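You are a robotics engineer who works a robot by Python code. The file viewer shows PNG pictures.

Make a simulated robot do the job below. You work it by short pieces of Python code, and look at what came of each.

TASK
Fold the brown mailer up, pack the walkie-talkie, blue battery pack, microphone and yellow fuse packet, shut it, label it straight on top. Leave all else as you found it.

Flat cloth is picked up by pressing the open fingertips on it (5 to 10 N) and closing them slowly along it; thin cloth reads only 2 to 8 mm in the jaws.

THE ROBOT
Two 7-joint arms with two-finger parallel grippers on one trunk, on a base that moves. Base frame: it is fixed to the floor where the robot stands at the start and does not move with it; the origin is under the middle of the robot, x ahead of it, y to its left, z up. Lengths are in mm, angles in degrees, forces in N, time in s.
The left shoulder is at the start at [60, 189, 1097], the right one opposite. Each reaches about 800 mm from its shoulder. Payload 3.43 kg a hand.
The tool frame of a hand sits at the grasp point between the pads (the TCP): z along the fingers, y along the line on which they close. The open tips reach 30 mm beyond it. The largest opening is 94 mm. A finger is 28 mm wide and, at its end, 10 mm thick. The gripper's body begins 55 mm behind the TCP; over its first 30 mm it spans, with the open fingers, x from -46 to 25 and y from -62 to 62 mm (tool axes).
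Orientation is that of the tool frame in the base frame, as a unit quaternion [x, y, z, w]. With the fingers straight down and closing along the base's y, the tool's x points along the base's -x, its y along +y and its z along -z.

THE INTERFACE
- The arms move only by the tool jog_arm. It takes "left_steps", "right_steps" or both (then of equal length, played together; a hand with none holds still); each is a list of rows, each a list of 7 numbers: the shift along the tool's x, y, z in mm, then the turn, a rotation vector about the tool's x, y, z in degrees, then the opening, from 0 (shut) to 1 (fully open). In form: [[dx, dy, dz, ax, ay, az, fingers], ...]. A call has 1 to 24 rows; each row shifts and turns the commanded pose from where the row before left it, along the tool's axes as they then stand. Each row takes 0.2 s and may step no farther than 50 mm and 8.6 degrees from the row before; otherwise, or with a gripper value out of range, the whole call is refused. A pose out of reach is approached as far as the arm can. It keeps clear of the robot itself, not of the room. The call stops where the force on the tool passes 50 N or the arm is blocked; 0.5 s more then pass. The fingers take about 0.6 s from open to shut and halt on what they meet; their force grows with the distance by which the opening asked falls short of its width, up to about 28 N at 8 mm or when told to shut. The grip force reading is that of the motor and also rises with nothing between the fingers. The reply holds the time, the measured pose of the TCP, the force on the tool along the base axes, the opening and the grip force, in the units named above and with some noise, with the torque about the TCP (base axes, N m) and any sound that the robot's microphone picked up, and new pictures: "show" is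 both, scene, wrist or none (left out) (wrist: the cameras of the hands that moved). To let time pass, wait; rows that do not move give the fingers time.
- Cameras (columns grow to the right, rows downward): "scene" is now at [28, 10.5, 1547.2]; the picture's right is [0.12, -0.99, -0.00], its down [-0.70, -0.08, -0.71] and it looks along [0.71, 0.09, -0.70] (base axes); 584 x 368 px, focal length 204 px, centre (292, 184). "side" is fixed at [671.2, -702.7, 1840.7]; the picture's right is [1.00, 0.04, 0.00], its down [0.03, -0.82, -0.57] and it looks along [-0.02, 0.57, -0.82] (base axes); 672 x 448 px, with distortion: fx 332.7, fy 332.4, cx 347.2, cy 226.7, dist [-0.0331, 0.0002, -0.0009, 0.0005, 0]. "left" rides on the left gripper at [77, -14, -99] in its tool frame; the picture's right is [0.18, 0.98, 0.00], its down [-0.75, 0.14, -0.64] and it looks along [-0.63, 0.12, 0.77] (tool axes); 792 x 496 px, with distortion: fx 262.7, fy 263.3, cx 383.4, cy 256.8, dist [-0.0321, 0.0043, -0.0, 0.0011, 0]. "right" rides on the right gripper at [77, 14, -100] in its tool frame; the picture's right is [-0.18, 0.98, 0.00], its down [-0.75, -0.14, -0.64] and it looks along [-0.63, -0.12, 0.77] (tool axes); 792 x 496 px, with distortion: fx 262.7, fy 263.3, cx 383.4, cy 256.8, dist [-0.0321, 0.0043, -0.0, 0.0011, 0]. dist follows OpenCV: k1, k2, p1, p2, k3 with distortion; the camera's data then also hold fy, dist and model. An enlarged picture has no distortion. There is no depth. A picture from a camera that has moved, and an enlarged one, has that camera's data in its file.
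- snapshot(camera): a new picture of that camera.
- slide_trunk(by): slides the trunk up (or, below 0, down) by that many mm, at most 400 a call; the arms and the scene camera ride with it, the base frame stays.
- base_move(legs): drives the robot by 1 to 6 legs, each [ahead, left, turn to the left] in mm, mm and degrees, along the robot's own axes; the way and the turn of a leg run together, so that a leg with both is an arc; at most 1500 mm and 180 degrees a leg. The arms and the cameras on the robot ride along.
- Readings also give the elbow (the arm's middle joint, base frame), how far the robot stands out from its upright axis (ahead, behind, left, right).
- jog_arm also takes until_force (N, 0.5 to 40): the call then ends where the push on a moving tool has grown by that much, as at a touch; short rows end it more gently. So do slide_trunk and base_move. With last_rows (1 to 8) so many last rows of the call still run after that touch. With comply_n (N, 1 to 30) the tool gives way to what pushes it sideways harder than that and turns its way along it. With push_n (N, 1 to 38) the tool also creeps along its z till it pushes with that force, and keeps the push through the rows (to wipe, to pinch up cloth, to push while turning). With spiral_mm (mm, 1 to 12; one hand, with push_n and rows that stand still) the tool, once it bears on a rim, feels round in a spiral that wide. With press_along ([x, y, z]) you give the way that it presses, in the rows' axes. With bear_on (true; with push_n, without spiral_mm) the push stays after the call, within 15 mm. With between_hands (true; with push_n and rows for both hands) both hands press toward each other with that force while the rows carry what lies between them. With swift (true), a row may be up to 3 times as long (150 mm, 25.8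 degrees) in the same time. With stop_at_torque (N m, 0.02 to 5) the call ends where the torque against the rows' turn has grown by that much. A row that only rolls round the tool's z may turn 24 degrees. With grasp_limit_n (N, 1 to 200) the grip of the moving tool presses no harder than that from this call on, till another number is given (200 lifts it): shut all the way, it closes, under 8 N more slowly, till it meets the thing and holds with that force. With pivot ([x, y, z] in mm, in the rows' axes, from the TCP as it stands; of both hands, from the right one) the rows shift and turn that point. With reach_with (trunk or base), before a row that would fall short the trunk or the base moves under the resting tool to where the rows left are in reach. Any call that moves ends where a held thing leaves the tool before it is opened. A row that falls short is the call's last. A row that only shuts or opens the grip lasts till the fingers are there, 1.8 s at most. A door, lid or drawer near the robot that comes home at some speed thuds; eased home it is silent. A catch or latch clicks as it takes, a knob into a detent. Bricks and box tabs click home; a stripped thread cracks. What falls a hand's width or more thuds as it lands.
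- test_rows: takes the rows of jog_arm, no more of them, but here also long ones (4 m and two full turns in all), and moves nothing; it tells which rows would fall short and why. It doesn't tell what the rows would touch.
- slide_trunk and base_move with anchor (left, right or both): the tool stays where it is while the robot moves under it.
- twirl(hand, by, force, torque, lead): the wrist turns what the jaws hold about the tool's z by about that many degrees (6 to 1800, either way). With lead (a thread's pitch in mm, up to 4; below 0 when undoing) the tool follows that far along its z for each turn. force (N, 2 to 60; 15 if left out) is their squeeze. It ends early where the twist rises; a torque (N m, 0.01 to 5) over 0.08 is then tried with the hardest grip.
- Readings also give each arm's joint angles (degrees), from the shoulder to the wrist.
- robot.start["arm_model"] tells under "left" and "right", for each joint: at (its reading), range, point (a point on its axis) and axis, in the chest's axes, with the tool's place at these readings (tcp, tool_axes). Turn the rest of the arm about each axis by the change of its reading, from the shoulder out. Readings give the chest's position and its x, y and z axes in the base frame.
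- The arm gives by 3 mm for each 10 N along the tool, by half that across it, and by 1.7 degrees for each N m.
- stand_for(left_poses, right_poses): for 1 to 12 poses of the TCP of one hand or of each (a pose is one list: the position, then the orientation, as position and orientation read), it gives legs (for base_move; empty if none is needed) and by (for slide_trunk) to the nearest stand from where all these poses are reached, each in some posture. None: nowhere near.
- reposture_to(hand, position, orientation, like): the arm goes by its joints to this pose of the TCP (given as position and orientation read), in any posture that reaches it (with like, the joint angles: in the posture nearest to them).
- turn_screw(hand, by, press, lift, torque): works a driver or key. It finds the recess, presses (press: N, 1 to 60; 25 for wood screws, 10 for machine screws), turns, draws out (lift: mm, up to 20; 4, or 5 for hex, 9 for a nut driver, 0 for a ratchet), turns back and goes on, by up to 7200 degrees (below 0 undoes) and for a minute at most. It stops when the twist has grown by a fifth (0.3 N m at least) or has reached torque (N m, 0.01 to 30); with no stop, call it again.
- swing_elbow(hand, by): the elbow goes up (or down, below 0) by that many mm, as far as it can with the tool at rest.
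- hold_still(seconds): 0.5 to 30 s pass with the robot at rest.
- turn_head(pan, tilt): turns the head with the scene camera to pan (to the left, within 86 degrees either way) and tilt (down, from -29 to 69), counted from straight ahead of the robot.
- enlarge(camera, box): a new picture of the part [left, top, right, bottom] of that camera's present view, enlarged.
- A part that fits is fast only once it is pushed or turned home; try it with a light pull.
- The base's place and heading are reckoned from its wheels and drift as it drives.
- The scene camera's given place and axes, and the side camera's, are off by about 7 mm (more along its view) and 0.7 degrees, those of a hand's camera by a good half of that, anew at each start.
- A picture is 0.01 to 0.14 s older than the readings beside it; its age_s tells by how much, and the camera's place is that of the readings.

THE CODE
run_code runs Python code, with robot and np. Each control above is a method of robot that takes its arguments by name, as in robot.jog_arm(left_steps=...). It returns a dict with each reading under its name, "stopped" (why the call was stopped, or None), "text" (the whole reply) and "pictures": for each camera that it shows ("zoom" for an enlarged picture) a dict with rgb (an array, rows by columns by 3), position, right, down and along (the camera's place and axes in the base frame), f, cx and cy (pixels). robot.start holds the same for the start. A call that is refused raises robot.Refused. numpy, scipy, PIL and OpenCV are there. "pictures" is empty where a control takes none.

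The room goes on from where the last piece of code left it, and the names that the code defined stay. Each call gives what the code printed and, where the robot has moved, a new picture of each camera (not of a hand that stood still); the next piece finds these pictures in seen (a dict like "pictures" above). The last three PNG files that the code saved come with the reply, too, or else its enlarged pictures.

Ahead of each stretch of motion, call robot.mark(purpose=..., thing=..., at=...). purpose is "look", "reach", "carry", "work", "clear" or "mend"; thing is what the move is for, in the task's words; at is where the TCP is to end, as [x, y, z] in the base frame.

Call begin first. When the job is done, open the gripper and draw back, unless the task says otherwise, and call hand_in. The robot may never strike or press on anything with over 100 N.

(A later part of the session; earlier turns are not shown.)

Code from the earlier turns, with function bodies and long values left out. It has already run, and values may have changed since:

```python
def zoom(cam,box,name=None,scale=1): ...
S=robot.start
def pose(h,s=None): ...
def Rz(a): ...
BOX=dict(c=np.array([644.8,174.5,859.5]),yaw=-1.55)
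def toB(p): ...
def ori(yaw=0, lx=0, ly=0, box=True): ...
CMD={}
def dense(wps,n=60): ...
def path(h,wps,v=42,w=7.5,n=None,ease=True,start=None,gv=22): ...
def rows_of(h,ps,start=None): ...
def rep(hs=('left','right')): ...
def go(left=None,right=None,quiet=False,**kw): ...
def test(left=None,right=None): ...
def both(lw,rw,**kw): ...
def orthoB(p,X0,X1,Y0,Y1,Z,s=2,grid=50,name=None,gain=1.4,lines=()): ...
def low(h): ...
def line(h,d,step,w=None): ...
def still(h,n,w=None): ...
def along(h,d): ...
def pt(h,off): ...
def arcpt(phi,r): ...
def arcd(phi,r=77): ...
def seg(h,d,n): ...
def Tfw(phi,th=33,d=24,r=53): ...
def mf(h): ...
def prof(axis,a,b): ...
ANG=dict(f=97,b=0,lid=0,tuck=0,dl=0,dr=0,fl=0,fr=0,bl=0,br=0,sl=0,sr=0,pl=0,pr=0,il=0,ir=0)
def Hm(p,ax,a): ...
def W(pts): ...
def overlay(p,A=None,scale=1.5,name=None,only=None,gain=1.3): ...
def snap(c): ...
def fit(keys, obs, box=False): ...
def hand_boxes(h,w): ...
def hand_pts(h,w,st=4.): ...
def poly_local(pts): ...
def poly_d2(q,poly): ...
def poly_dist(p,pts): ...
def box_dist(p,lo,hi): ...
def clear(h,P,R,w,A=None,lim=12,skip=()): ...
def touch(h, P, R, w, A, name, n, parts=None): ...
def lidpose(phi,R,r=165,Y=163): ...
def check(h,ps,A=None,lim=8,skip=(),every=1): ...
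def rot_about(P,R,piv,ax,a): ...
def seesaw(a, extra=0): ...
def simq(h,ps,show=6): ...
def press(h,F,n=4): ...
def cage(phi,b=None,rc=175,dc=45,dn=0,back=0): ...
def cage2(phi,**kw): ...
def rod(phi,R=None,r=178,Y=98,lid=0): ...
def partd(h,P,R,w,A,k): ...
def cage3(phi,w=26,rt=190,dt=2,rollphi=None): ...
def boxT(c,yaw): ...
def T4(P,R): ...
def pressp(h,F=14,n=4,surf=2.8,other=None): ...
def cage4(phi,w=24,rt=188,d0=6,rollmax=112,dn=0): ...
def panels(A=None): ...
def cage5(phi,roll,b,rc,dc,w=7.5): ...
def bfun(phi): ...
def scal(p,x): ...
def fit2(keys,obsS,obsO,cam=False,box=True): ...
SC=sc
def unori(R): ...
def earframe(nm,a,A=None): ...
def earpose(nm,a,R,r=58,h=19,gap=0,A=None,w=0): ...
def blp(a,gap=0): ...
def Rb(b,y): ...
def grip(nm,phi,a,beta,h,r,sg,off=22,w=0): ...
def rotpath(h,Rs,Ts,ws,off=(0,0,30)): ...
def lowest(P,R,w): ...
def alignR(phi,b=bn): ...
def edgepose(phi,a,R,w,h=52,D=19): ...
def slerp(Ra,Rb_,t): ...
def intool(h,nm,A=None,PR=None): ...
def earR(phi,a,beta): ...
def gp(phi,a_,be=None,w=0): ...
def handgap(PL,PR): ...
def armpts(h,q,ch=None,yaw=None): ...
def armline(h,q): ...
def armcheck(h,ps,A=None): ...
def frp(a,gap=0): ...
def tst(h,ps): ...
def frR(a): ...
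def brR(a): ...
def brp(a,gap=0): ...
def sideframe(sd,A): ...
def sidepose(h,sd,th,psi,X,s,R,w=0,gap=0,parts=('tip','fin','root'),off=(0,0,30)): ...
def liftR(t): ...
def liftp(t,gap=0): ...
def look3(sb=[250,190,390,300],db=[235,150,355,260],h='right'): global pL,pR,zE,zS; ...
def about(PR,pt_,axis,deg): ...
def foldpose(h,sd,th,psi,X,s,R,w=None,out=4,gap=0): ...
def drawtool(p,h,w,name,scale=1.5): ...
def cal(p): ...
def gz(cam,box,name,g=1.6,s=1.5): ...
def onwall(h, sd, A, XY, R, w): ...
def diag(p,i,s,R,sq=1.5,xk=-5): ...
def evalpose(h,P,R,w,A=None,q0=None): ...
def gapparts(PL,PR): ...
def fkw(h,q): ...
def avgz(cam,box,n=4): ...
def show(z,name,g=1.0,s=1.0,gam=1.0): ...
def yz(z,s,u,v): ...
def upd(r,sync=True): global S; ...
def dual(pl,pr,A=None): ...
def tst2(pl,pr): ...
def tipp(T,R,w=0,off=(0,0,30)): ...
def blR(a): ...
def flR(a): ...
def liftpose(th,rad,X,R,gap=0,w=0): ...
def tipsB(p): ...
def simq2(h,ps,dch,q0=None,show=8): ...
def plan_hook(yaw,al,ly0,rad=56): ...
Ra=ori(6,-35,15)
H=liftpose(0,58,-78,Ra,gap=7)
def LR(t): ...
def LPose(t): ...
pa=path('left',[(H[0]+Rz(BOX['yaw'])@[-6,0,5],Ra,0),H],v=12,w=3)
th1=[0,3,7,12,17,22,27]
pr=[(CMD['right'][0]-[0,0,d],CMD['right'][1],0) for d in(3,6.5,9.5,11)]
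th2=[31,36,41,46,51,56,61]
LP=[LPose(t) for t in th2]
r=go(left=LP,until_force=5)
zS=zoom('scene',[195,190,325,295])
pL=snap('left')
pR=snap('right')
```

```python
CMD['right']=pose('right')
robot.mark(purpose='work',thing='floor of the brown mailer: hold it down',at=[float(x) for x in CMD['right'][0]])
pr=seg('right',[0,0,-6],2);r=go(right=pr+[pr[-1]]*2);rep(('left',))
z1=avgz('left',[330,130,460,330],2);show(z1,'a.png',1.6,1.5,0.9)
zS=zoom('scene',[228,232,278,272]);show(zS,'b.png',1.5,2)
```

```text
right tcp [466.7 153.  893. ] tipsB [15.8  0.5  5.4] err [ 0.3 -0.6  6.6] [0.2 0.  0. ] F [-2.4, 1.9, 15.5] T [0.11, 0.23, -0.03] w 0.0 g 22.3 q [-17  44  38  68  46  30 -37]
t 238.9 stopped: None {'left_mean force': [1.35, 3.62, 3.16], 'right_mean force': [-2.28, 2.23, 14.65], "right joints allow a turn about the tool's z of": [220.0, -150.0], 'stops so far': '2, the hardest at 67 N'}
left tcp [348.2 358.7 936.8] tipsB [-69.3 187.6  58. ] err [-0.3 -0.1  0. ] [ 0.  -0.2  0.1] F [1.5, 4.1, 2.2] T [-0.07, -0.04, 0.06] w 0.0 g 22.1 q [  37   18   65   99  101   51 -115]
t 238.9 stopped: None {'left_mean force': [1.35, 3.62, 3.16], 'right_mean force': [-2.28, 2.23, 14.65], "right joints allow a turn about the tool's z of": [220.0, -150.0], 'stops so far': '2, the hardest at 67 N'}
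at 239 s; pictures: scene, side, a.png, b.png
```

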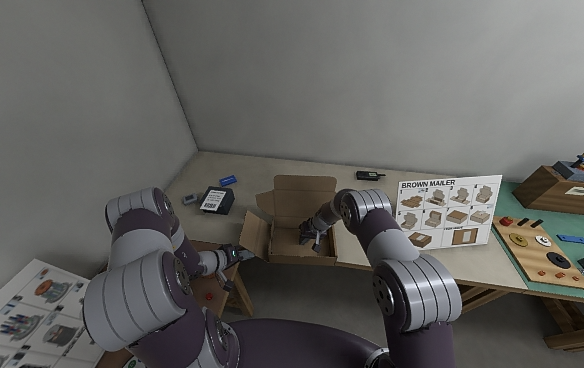

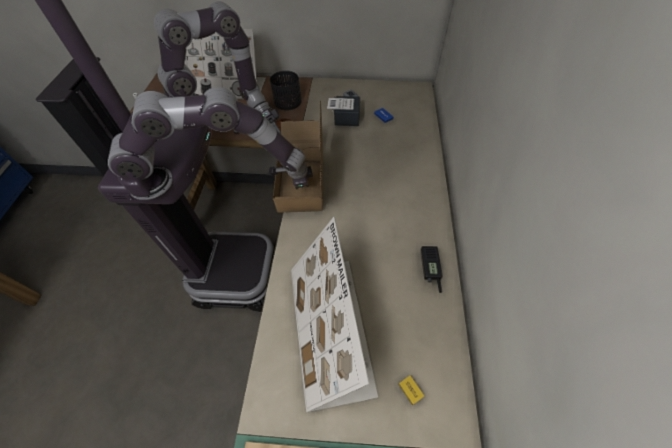

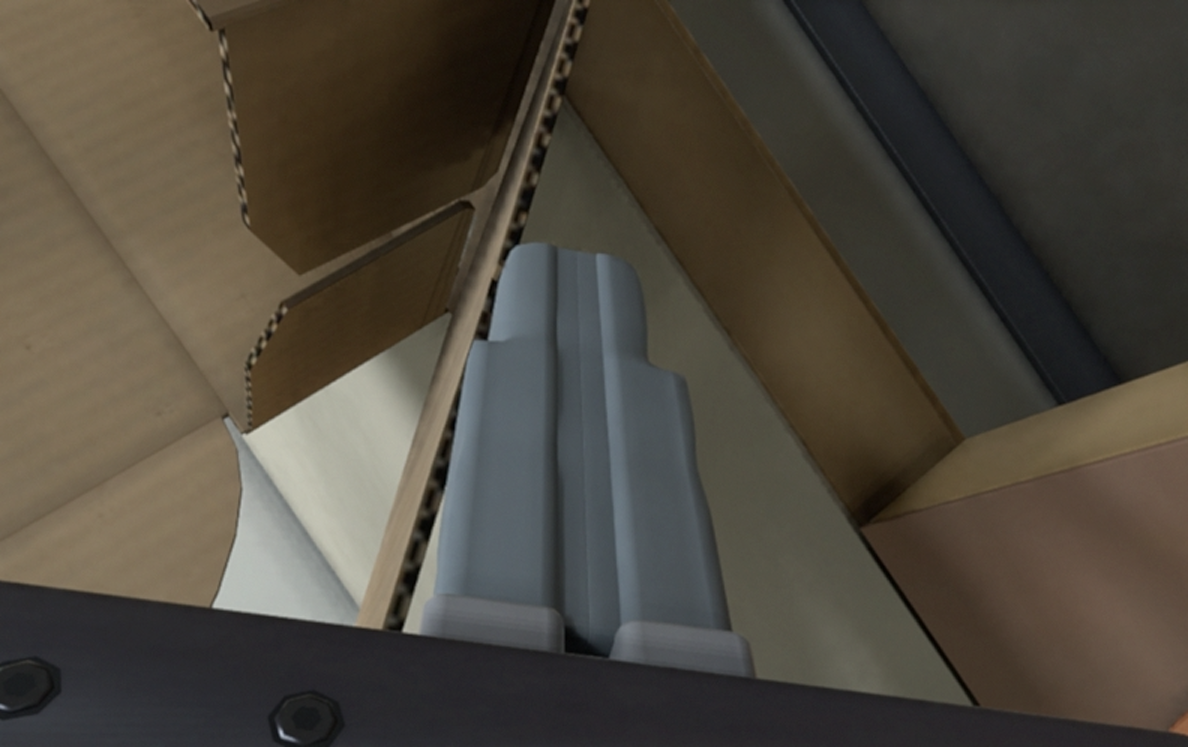

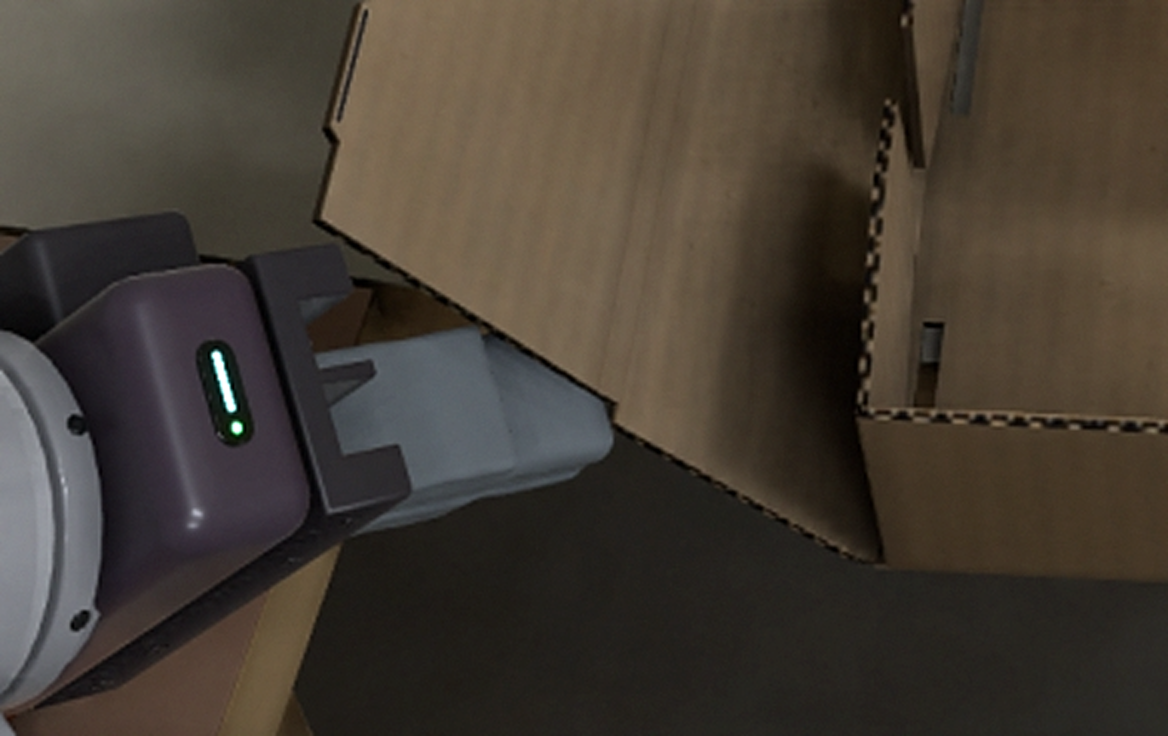

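```python
BOX['c']=np.array([453.5,162.3,859.8]);BOX['yaw']=5.4;ANG.update(fl=89,bl=89)
def LR2(t): return ori(np.interp(t,[58,90],[6,0]),np.interp(t,[58,70,90],[-29,-24,-8]),np.interp(t,[58,70,90],[44,46,42]))
th3=[62,68,74,80,85,89,91]
LP=[liftpose(t,np.interp(t,[58,68,76,84,91],[82,86,99,114,126]),np.interp(t,[58,68,76,84,91],[-71,-69,-61,-51,-43]),LR2(t)) for t in th3]
FD=[(12,42,-7,40,0),(26,44,-6,35,8),(40,45,-5,29,24),(54,46,-4,23,42),(68,47,-3,17,None),(82,47,-2,12,None),(96,47,-1,8,None),(110,48,0,5,None),(124,49,0,3,None),(138,51,0,1,None),(151,54,0,0,None),(163,57,0,0,None),(173,60,0,0,None)]
def FP(ps,s,lx,ly,w,out=None): return foldpose('left','l',90,ps,-42,s,ori(0,lx,ly),w=w,out=(np.interp(ps,[68,96,124,173],[12,6,3,1]) if out is None else out))
FPs=[FP(*f) for f in FD]
print([(tipsB(p),round(p[2])) for p in LP+FPs])
AA=[{'sl':min(t,90)} for t in th3]+[{'sl':90,'pl':f[0]/2,'il':f[0]/2} for f in FD]
for i in range(7,20): print(FD[i-7][0],clear('left',*(LP+FPs)[i],AA[i],lim=10,skip=('il',)),clear('right',*CMD['right'],0,AA[i],lim=25,skip=('base','ir','sr','pr','br','fr')))
dual(LP+FPs,[(*CMD['right'],0)],AA);simq('left',LP+FPs);print(tst('left',LP+FPs));print(np.abs(np.array(rows_of('left',LP+FPs))).max(0).round(1))
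```

```text
[(array([-70.2, 179.3,  69.1]), 0), (array([-69. , 172.6,  76.4]), 0), (array([-63. , 167.6,  89.8]), 0), (array([-56. , 159.1, 104.2]), 0), (array([-49.9, 149.9, 115.7]), 0), (array([-45.3, 141.1, 123.8]), 0), (array([-43. , 136.4, 127.6]), 0), (array([-42. , 128.6, 126.5]), 0), (array([-42. , 119.6, 123.9]), 8), (array([-42. , 115.3, 116.1]), 24), (array([-42. , 114. , 106.4]), 42), (array([-42. , 113.1,  96.6]), 55), (array([-42. , 110.1,  87.5]), 57), (array([-42. , 108.1,  78.4]), 55), (array([-42. , 106.1,  67.1]), 57), (array([-42. , 106.8,  55.9]), 52), (array([-42. , 109.4,  45.3]), 46), (array([-42. , 112.9,  35.3]), 38), (array([-42. , 117.3,  27. ]), 28), (array([-42. , 121.7,  21.1]), 19)]
12 {} {'table': (-6.4, 'tip-'), 'f': (18.0, 'cam')}
26 {} {'table': (-6.4, 'tip-'), 'f': (18.0, 'cam')}
40 {} {'table': (-6.4, 'tip-'), 'f': (18.0, 'cam')}
54 {} {'table': (-6.4, 'tip-'), 'f': (18.0, 'cam')}
68 {} {'table': (-6.4, 'tip-'), 'f': (18.0, 'cam')}
82 {'sl': (7.7, 'tip+'), 'pl': (7.7, 'tip+')} {'table': (-6.4, 'tip-'), 'f': (18.0, 'cam')}
96 {'fl': (7.5, 'tip+'), 'sl': (5.4, 'tip+'), 'pl': (6.2, 'tip+')} {'table': (-6.4, 'tip-'), 'f': (18.0, 'cam')}
110 {'fl': (6.2, 'tip+'), 'sl': (4.3, 'tip+'), 'pl': (5.6, 'tip+')} {'table': (-6.4, 'tip-'), 'f': (18.0, 'cam')}
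124 {'fl': (4.9, 'tip+'), 'sl': (2.9, 'tip+'), 'pl': (4.3, 'fin+')} {'table': (-6.4, 'tip-'), 'f': (18.0, 'cam')}
138 {'fl': (4.4, 'tip+'), 'sl': (2.4, 'tip+'), 'pl': (3.1, 'fin+')} {'table': (-6.4, 'tip-'), 'f': (18.0, 'cam')}
151 {'fl': (3.8, 'tip+'), 'sl': (1.9, 'fin+'), 'pl': (2.2, 'fin+')} {'table': (-6.4, 'tip-'), 'f': (18.0, 'cam')}
163 {'fl': (3.3, 'tip+'), 'sl': (1.4, 'tip+'), 'pl': (1.6, 'fin+')} {'table': (-6.4, 'tip-'), 'f': (18.0, 'cam')}
173 {'fl': (2.9, 'tip+'), 'sl': (1.0, 'fin+'), 'pl': (1.2, 'fin+')} {'table': (-6.4, 'tip-'), 'f': (18.0, 'cam')}
  arms, hands, L-lid, R-lid, R-sign [ 95.  54.  78.  34. 239.] [17 14 18  1  0]
    0 [  36   18   62  100   96   51 -110    0]
    4 [ 25  18  44 103  73  47 -81   0]
    8 [ 14  18  37 104  64  40 -65   0]
    11 [  2  23  28 108  46  24 -39   0]
    15 [ -8  35  19 107  10  18   4   0]
    19 [ -8  40  21 105   0  14  13   0]
    max step [ 4.4  3.6  5.6  1.5 11.2  5.9 13.4] max err 0.0
every row is in reach
[ 9.6 17.3 11.5  6.   4.7  1.5  0.6]
at 239 s; pictures: scene, side
```

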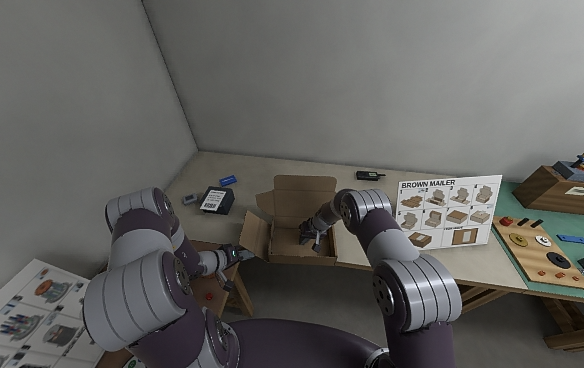

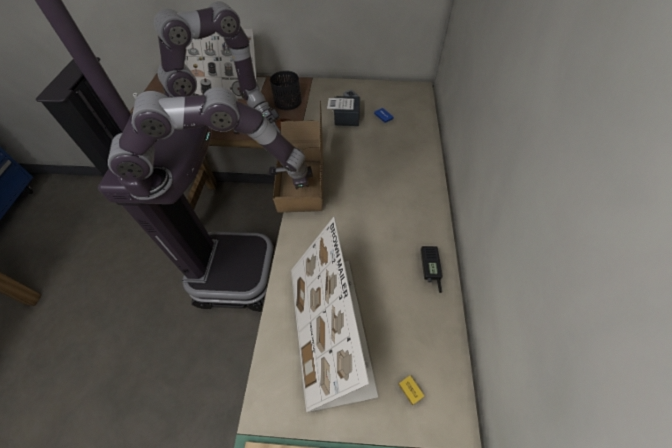

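```python
robot.mark(purpose='work',thing='left side wall: stand it up and fold its inner wall over the ears',at=[float(x) for x in FPs[-1][0]])
r=go(left=LP+FPs[:4]+[FPs[3]]);rep(('right',))
A1={'sl':90,'pl':5,'il':49}
zS=zoom('scene',[215,190,325,280]);overlay(scal(zS,SC),A1,name='a.png',scale=2);pL=snap('left');overlay(pL,A1,name='b.png');pR=snap('right');overlay(pR,A1,name='c.png')
```

```text
left tcp [397.1 281.1 995. ] tipsB [-42.7 111.6 107.8] err [-0.7 -2.1  1.3] [-0.5 -0.4  0.1] F [0.1, -0.2, 3.2] T [-0.1, -0.01, 0.02] w 42.4 g 1.4 q [  6  19  33 106  56  29 -51]
t 241.5 stopped: None {"left joints allow a turn about the tool's z of": [140.0, -230.0], 'stops so far': '2, the hardest at 67 N'}
right tcp [466.8 152.9 892.9] tipsB [13.9  0.7  5.3] err [ 0.4 -0.7  6.5] [ 0.3  0.1 -0.1] F [-2.6, 4.2, 14.6] T [0.14, 0.27, -0.03] w 0.0 g 22.2 q [-17  44  38  68  46  30 -37]
t 241.5 stopped: None {"left joints allow a turn about the tool's z of": [140.0, -230.0], 'stops so far': '2, the hardest at 67 N'}
at 242 s; pictures: scene, left, side, a.png, b.png, c.png
```

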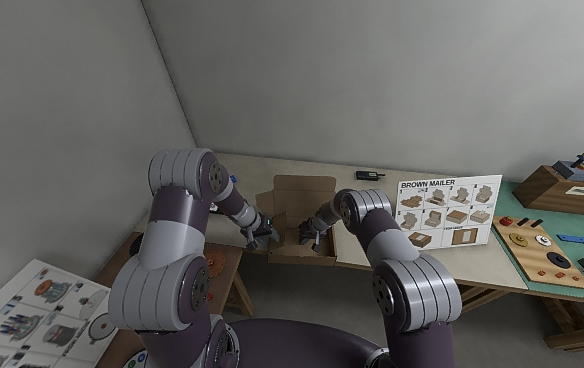

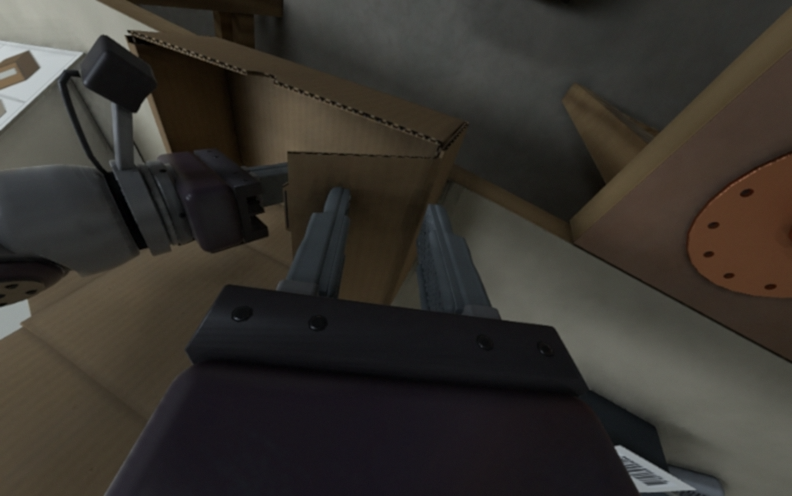

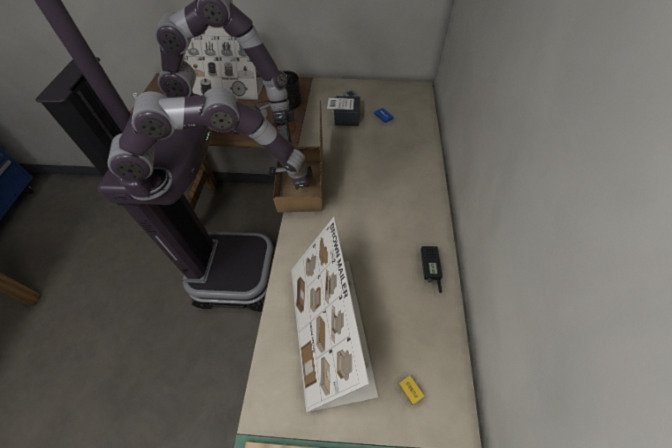

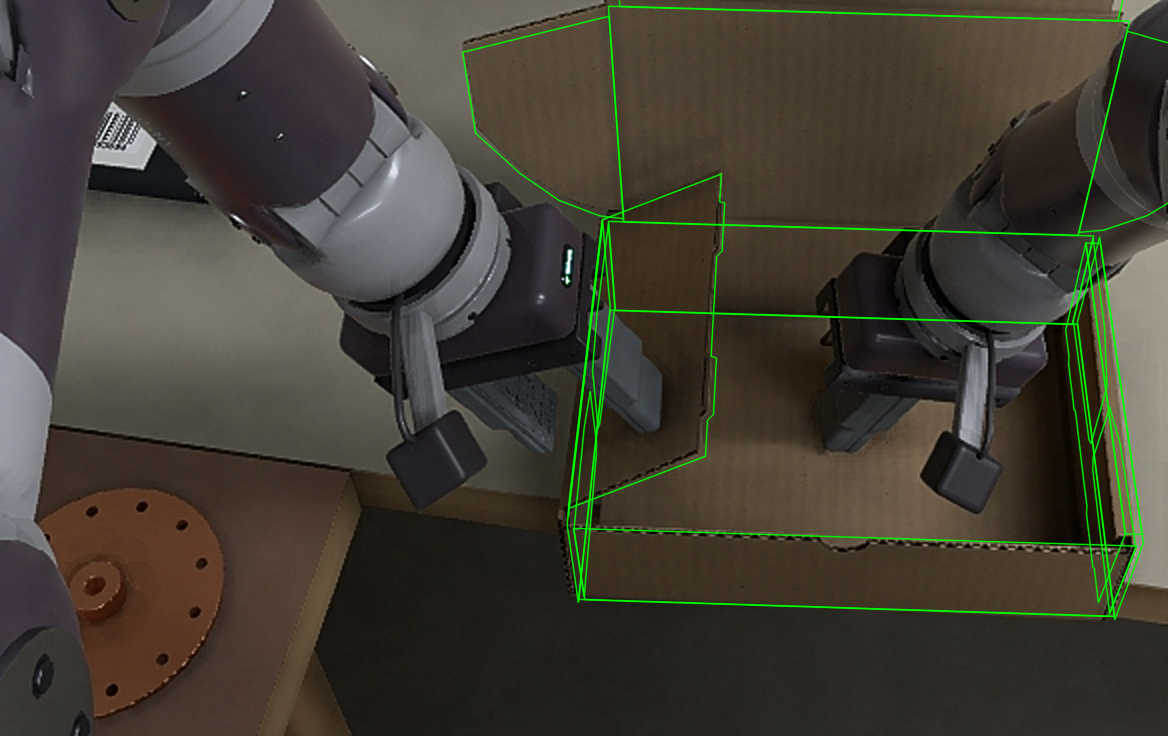

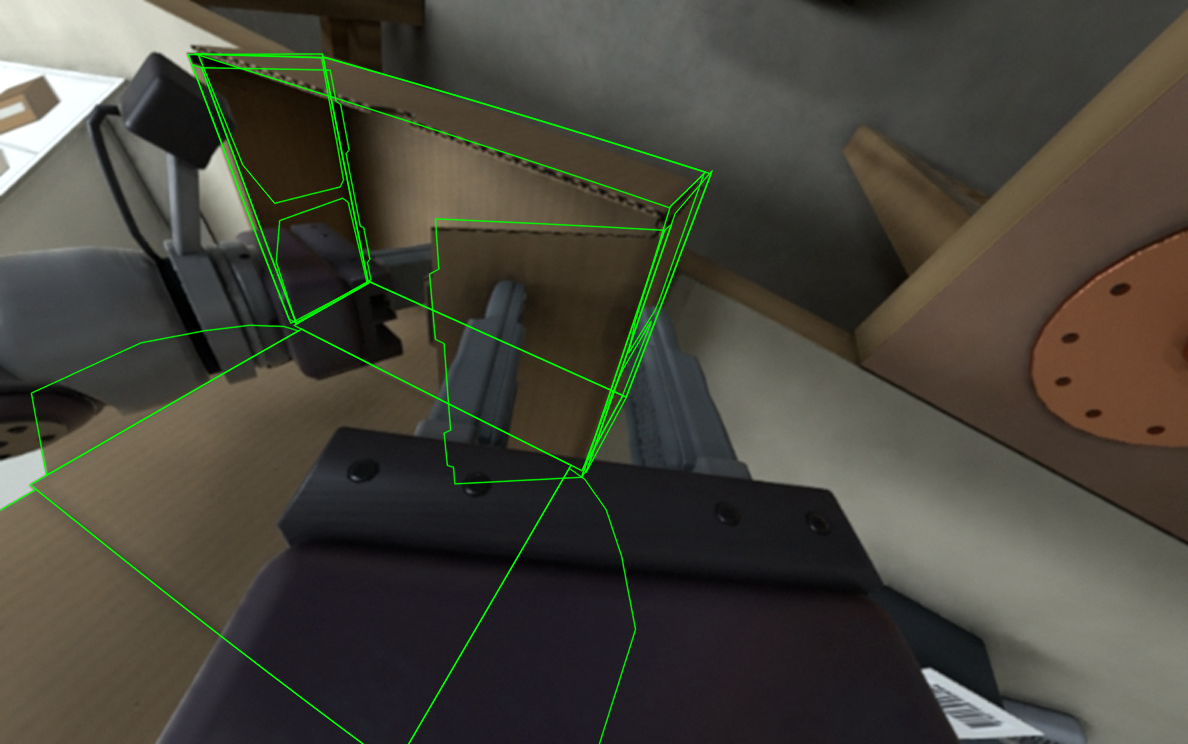

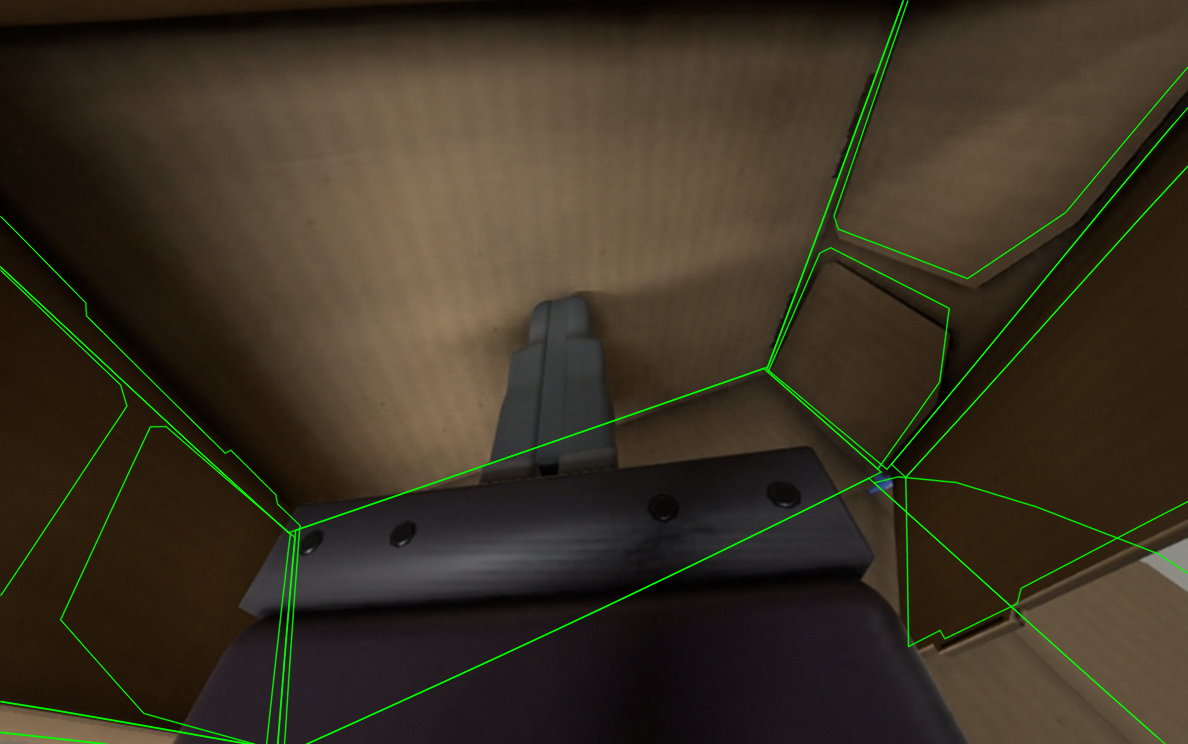

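```python
def FP(ps,s,lx,ly,w): return foldpose('left','l',90,ps,-42,s,ori(0,lx,ly),w=w,out=np.interp(ps,[68,96,124,173],[17,11,4,1.5]))
FP2=[FP(*f) for f in [(58,46,-4,22,56)]+FD[4:]]
print([(tipsB(p),round(p[2])) for p in FP2])
robot.mark(purpose='work',thing='left side wall: fold its inner wall down over the ears',at=[float(x) for x in FP2[-1][0]])
r=go(left=FP2+[FP2[-1]]);rep(('right',))
A1={'sl':90,'pl':62,'il':112}
zS=zoom('scene',[215,190,325,280]);overlay(scal(zS,SC),A1,name='a.png',scale=2);pL=snap('left');overlay(pL,A1,name='b.png');z4=avgz('right',[480,10,680,270],3);show(z4,'c.png',2.2,1.5,0.8)
```

```text
[(array([-42. , 118.3, 101.3]), 56), (array([-42. , 115.5,  95.9]), 60), (array([-42. , 112.5,  87. ]), 62), (array([-42. , 110.6,  78. ]), 60), (array([-42. , 107.6,  67. ]), 60), (array([-42. , 107.2,  55.9]), 53), (array([-42. , 109.9,  45.3]), 47), (array([-42. , 113.3,  35.3]), 39), (array([-42. , 117.6,  27. ]), 29), (array([-42. , 122. ,  21.1]), 19)]
left tcp [400.8 276.2 924.6] tipsB [-41.4 117.6  34.8] err [ 0.6 -3.6 13.7] [-1.5 -0.9 -0.5] F [-2.8, -6.1, 30.4] T [-0.83, -0.04, 0.06] w 24.8 g 17.0 q [ -7  39  18 108   6  14   6]
t 244.3 stopped: None {"left joints allow a turn about the tool's z of": [180.0, -160.0], 'stops so far': '2, the hardest at 67 N'}
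right tcp [466.2 152.6 893. ] tipsB [13.5  0.5  5.5] err [-0.2 -1.   6.6] [ 0.6 -0.4 -0.2] F [0.4, 5.6, 12.8] T [0.2, 0.1, -0.09] w 0.0 g 22.1 q [-17  45  38  68  47  29 -37]
t 244.3 stopped: None {"left joints allow a turn about the tool's z of": [180.0, -160.0], 'stops so far': '2, the hardest at 67 N'}
at 244 s; pictures: scene, left, side, a.png, b.png, c.png
```

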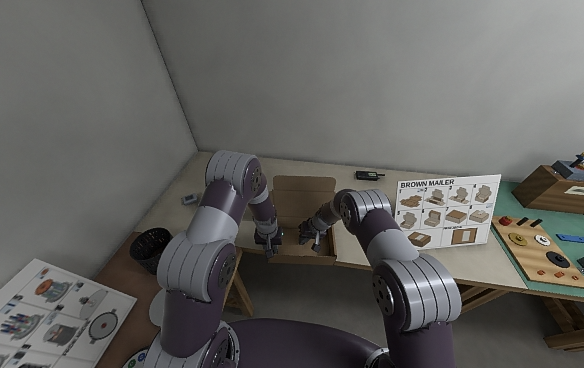

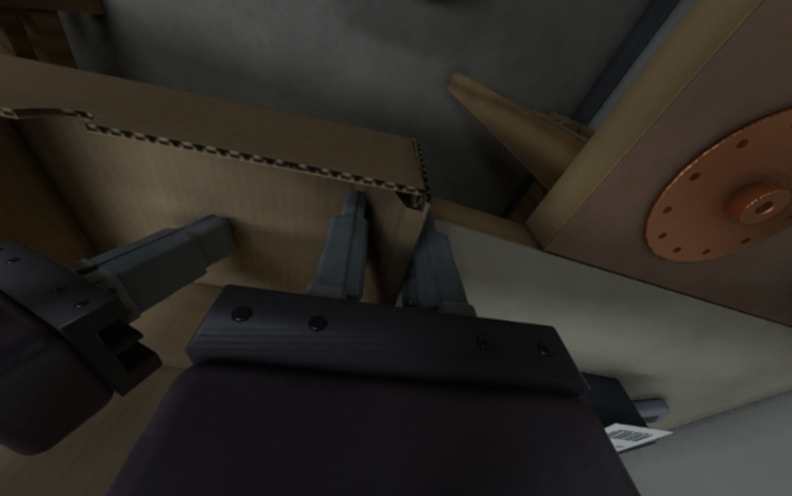

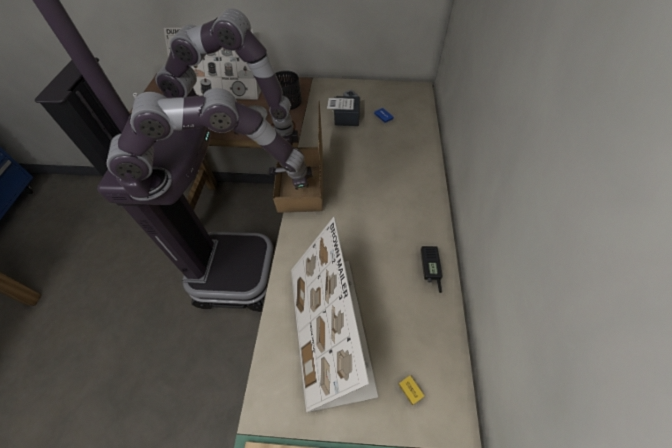

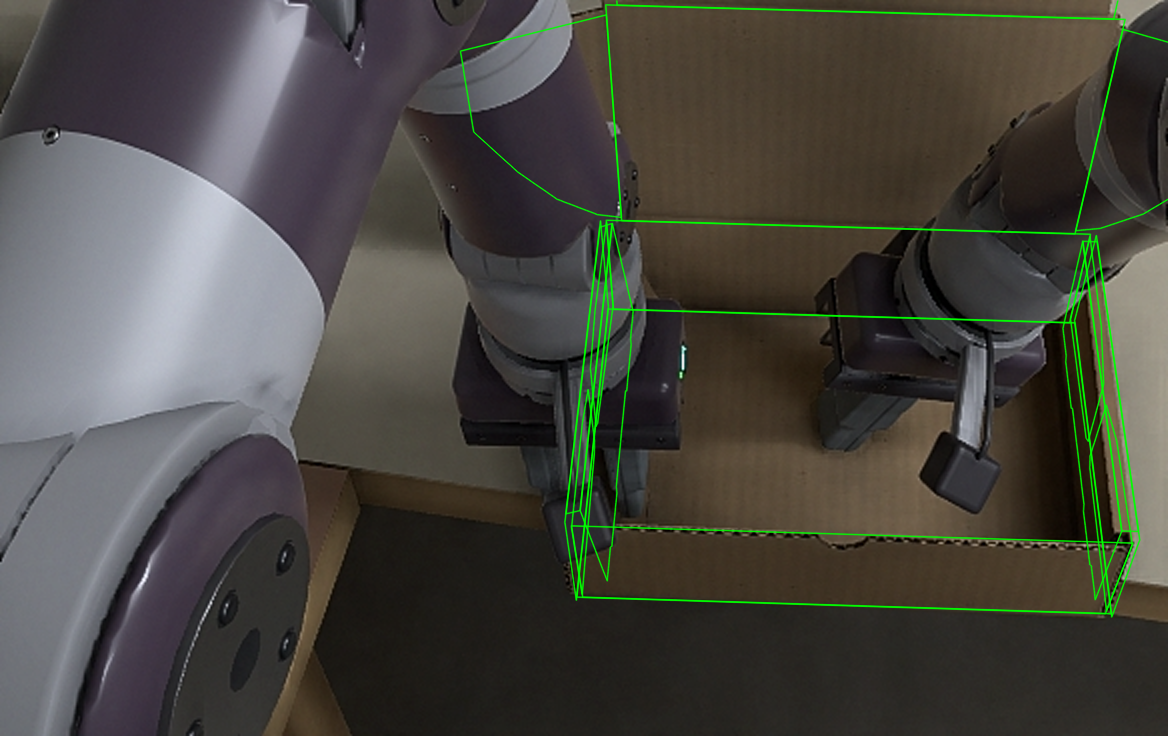

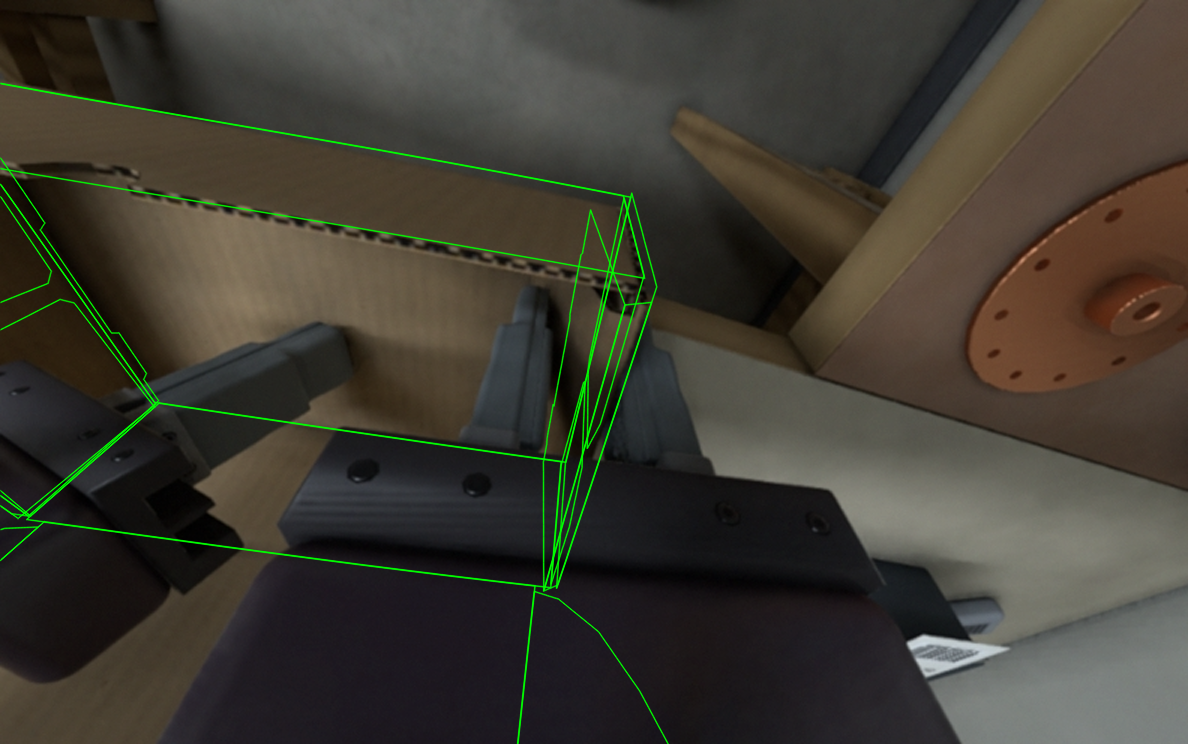

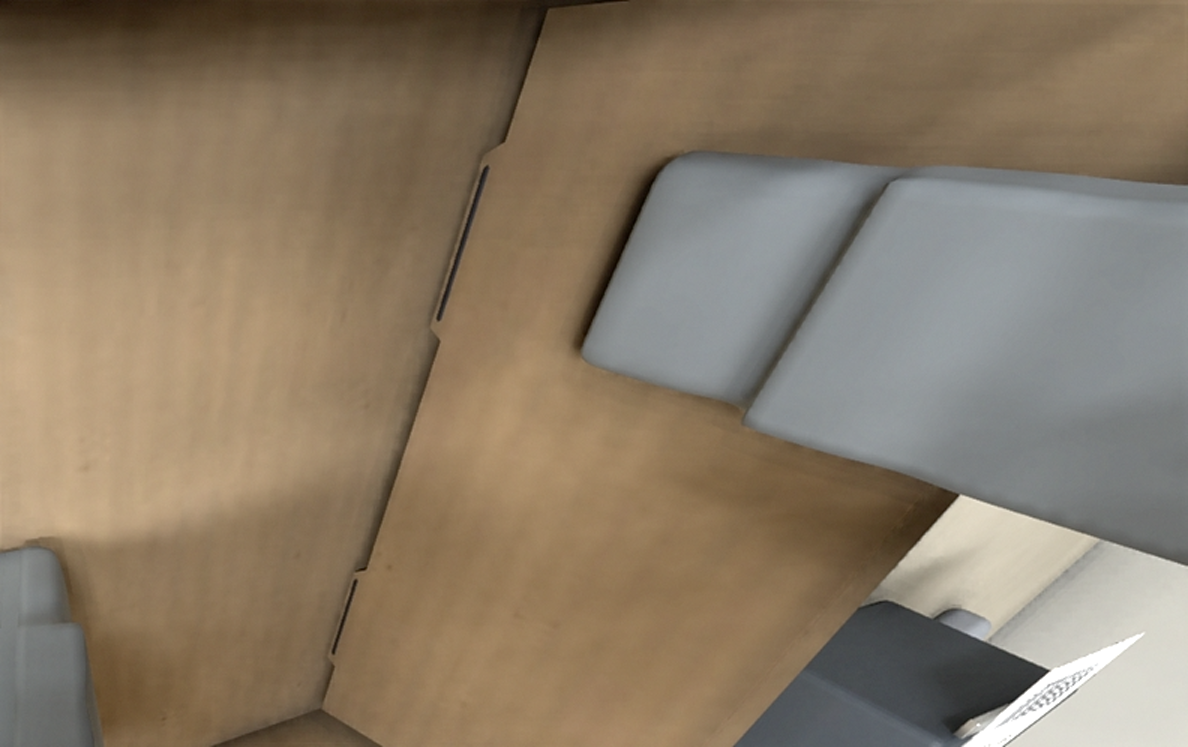

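```python
z4=avgz('right',[490,40,570,140],4);show(z4,'a.png',2.0,1.5,0.9)
z1=avgz('left',[370,160,460,260],4);show(z1,'b.png',2.0,1.5,0.9)
zE=gz('side',[255,120,335,180],'c.png',1.5,1.3)
pR=snap('right');print(toB(cal(pR)['position']))
```

```text
[-74.1 -40.8 123.7]
at 244 s; pictures: a.png, b.png, c.png
```

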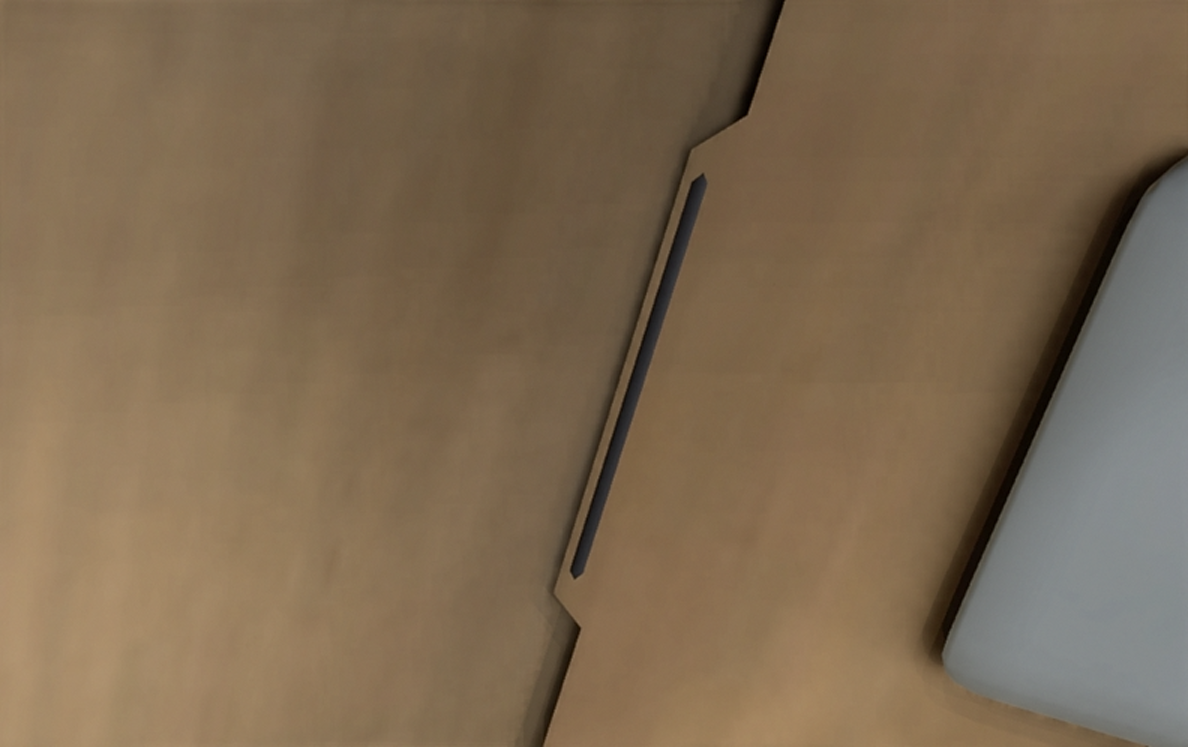

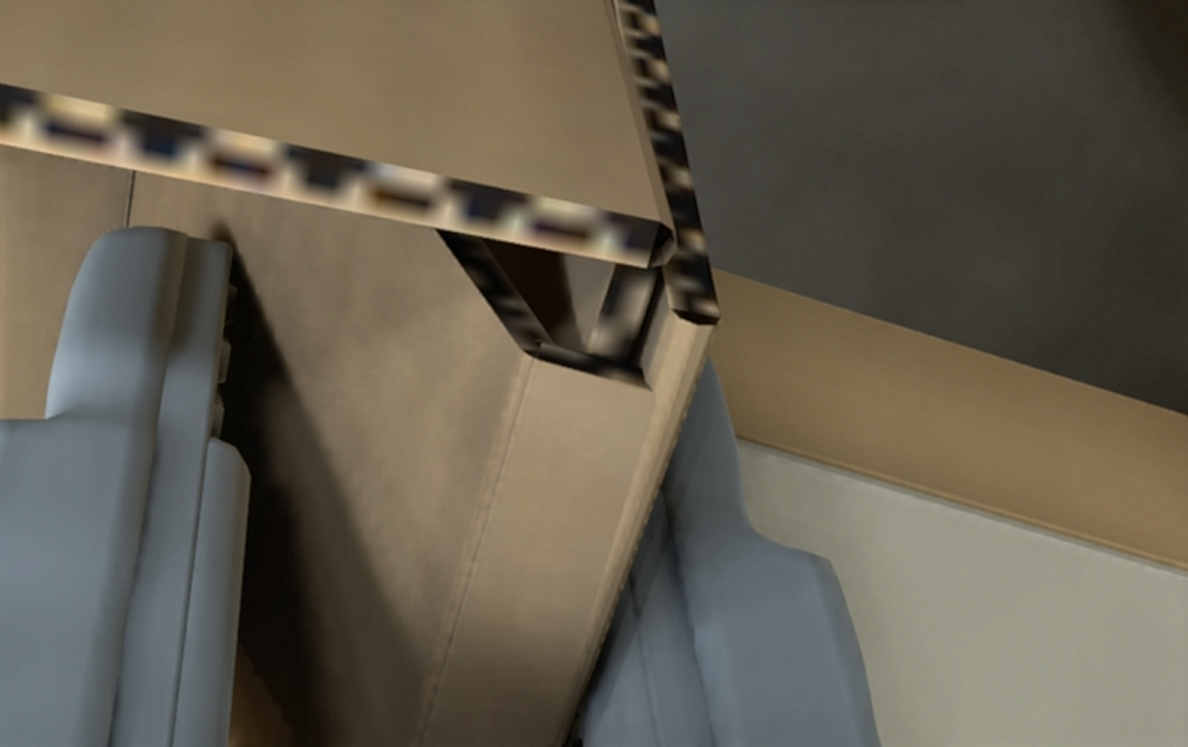

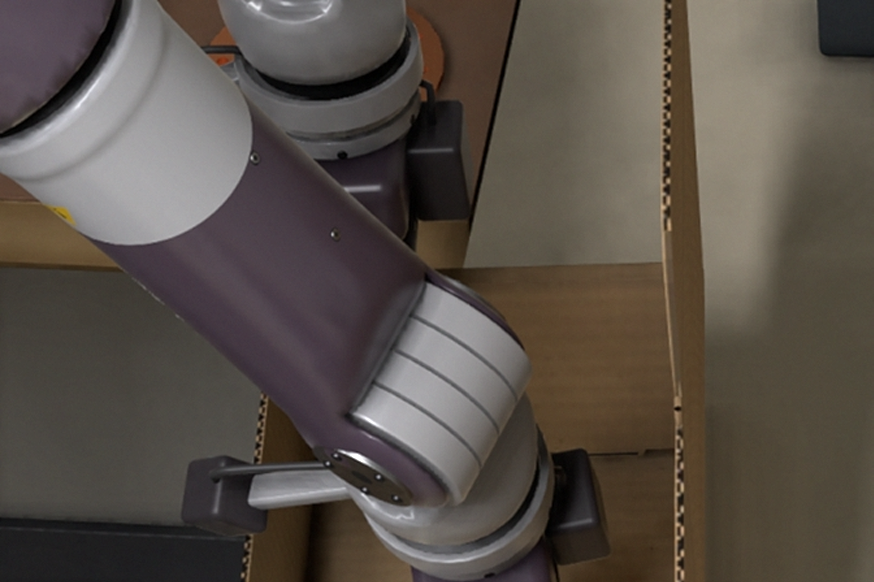

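```python
P,R=CMD['left'];RB=Rz(BOX['yaw'])
pl=[(P+RB@np.array(d),R,w) for d,w in[((0,0,5),19),((0,0,10),19),((0,0.5,13.5),16),((0,1.5,15),12),((0,2.5,15),8),((0,3,15),4),((0,3,14.5),0),((0,3,14),0),((0,3,14),0)]]
robot.mark(purpose='work',thing='left inner wall: press it out against the ears',at=[float(x) for x in pl[-1][0]])
r=go(left=pl);rep(('right',))
z4=avgz('right',[500,30,620,260],4);show(z4,'a.png',2.0,1.5,0.9)
z1=avgz('left',[370,160,460,260],4);show(z1,'b.png',2.0,1.5,0.9)
z4=avgz('right',[520,30,600,130],4);show(z4,'c.png',2.0,1.5,0.9)
```

```text
left tcp [400.3 280.9 926.5] tipsB [-41.6 122.3  36.7] err [ 0.4 -1.8  1.6] [-1.4 -0.5 -0.4] F [1.4, 0.4, 3.6] T [-0.84, -0.12, -0.23] w 15.5 g 25.4 q [ -7  38  18 108   5  14   7]
t 246.9 stopped: None {"left joints allow a turn about the tool's z of": [180.0, -160.0], 'stops so far': '2, the hardest at 67 N'}
right tcp [467.2 152.2 893.6] tipsB [14.2 -0.1  6. ] err [ 0.8 -1.4  7.2] [ 0.3  0.2 -0.1] F [-2.5, 1.3, 16.7] T [0.04, 0.24, 0.0] w 0.0 g 22.3 q [-17  44  38  68  46  30 -37]
t 246.9 stopped: None {"left joints allow a turn about the tool's z of": [180.0, -160.0], 'stops so far': '2, the hardest at 67 N'}
at 247 s; pictures: scene, left, side, a.png, b.png, c.png
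```

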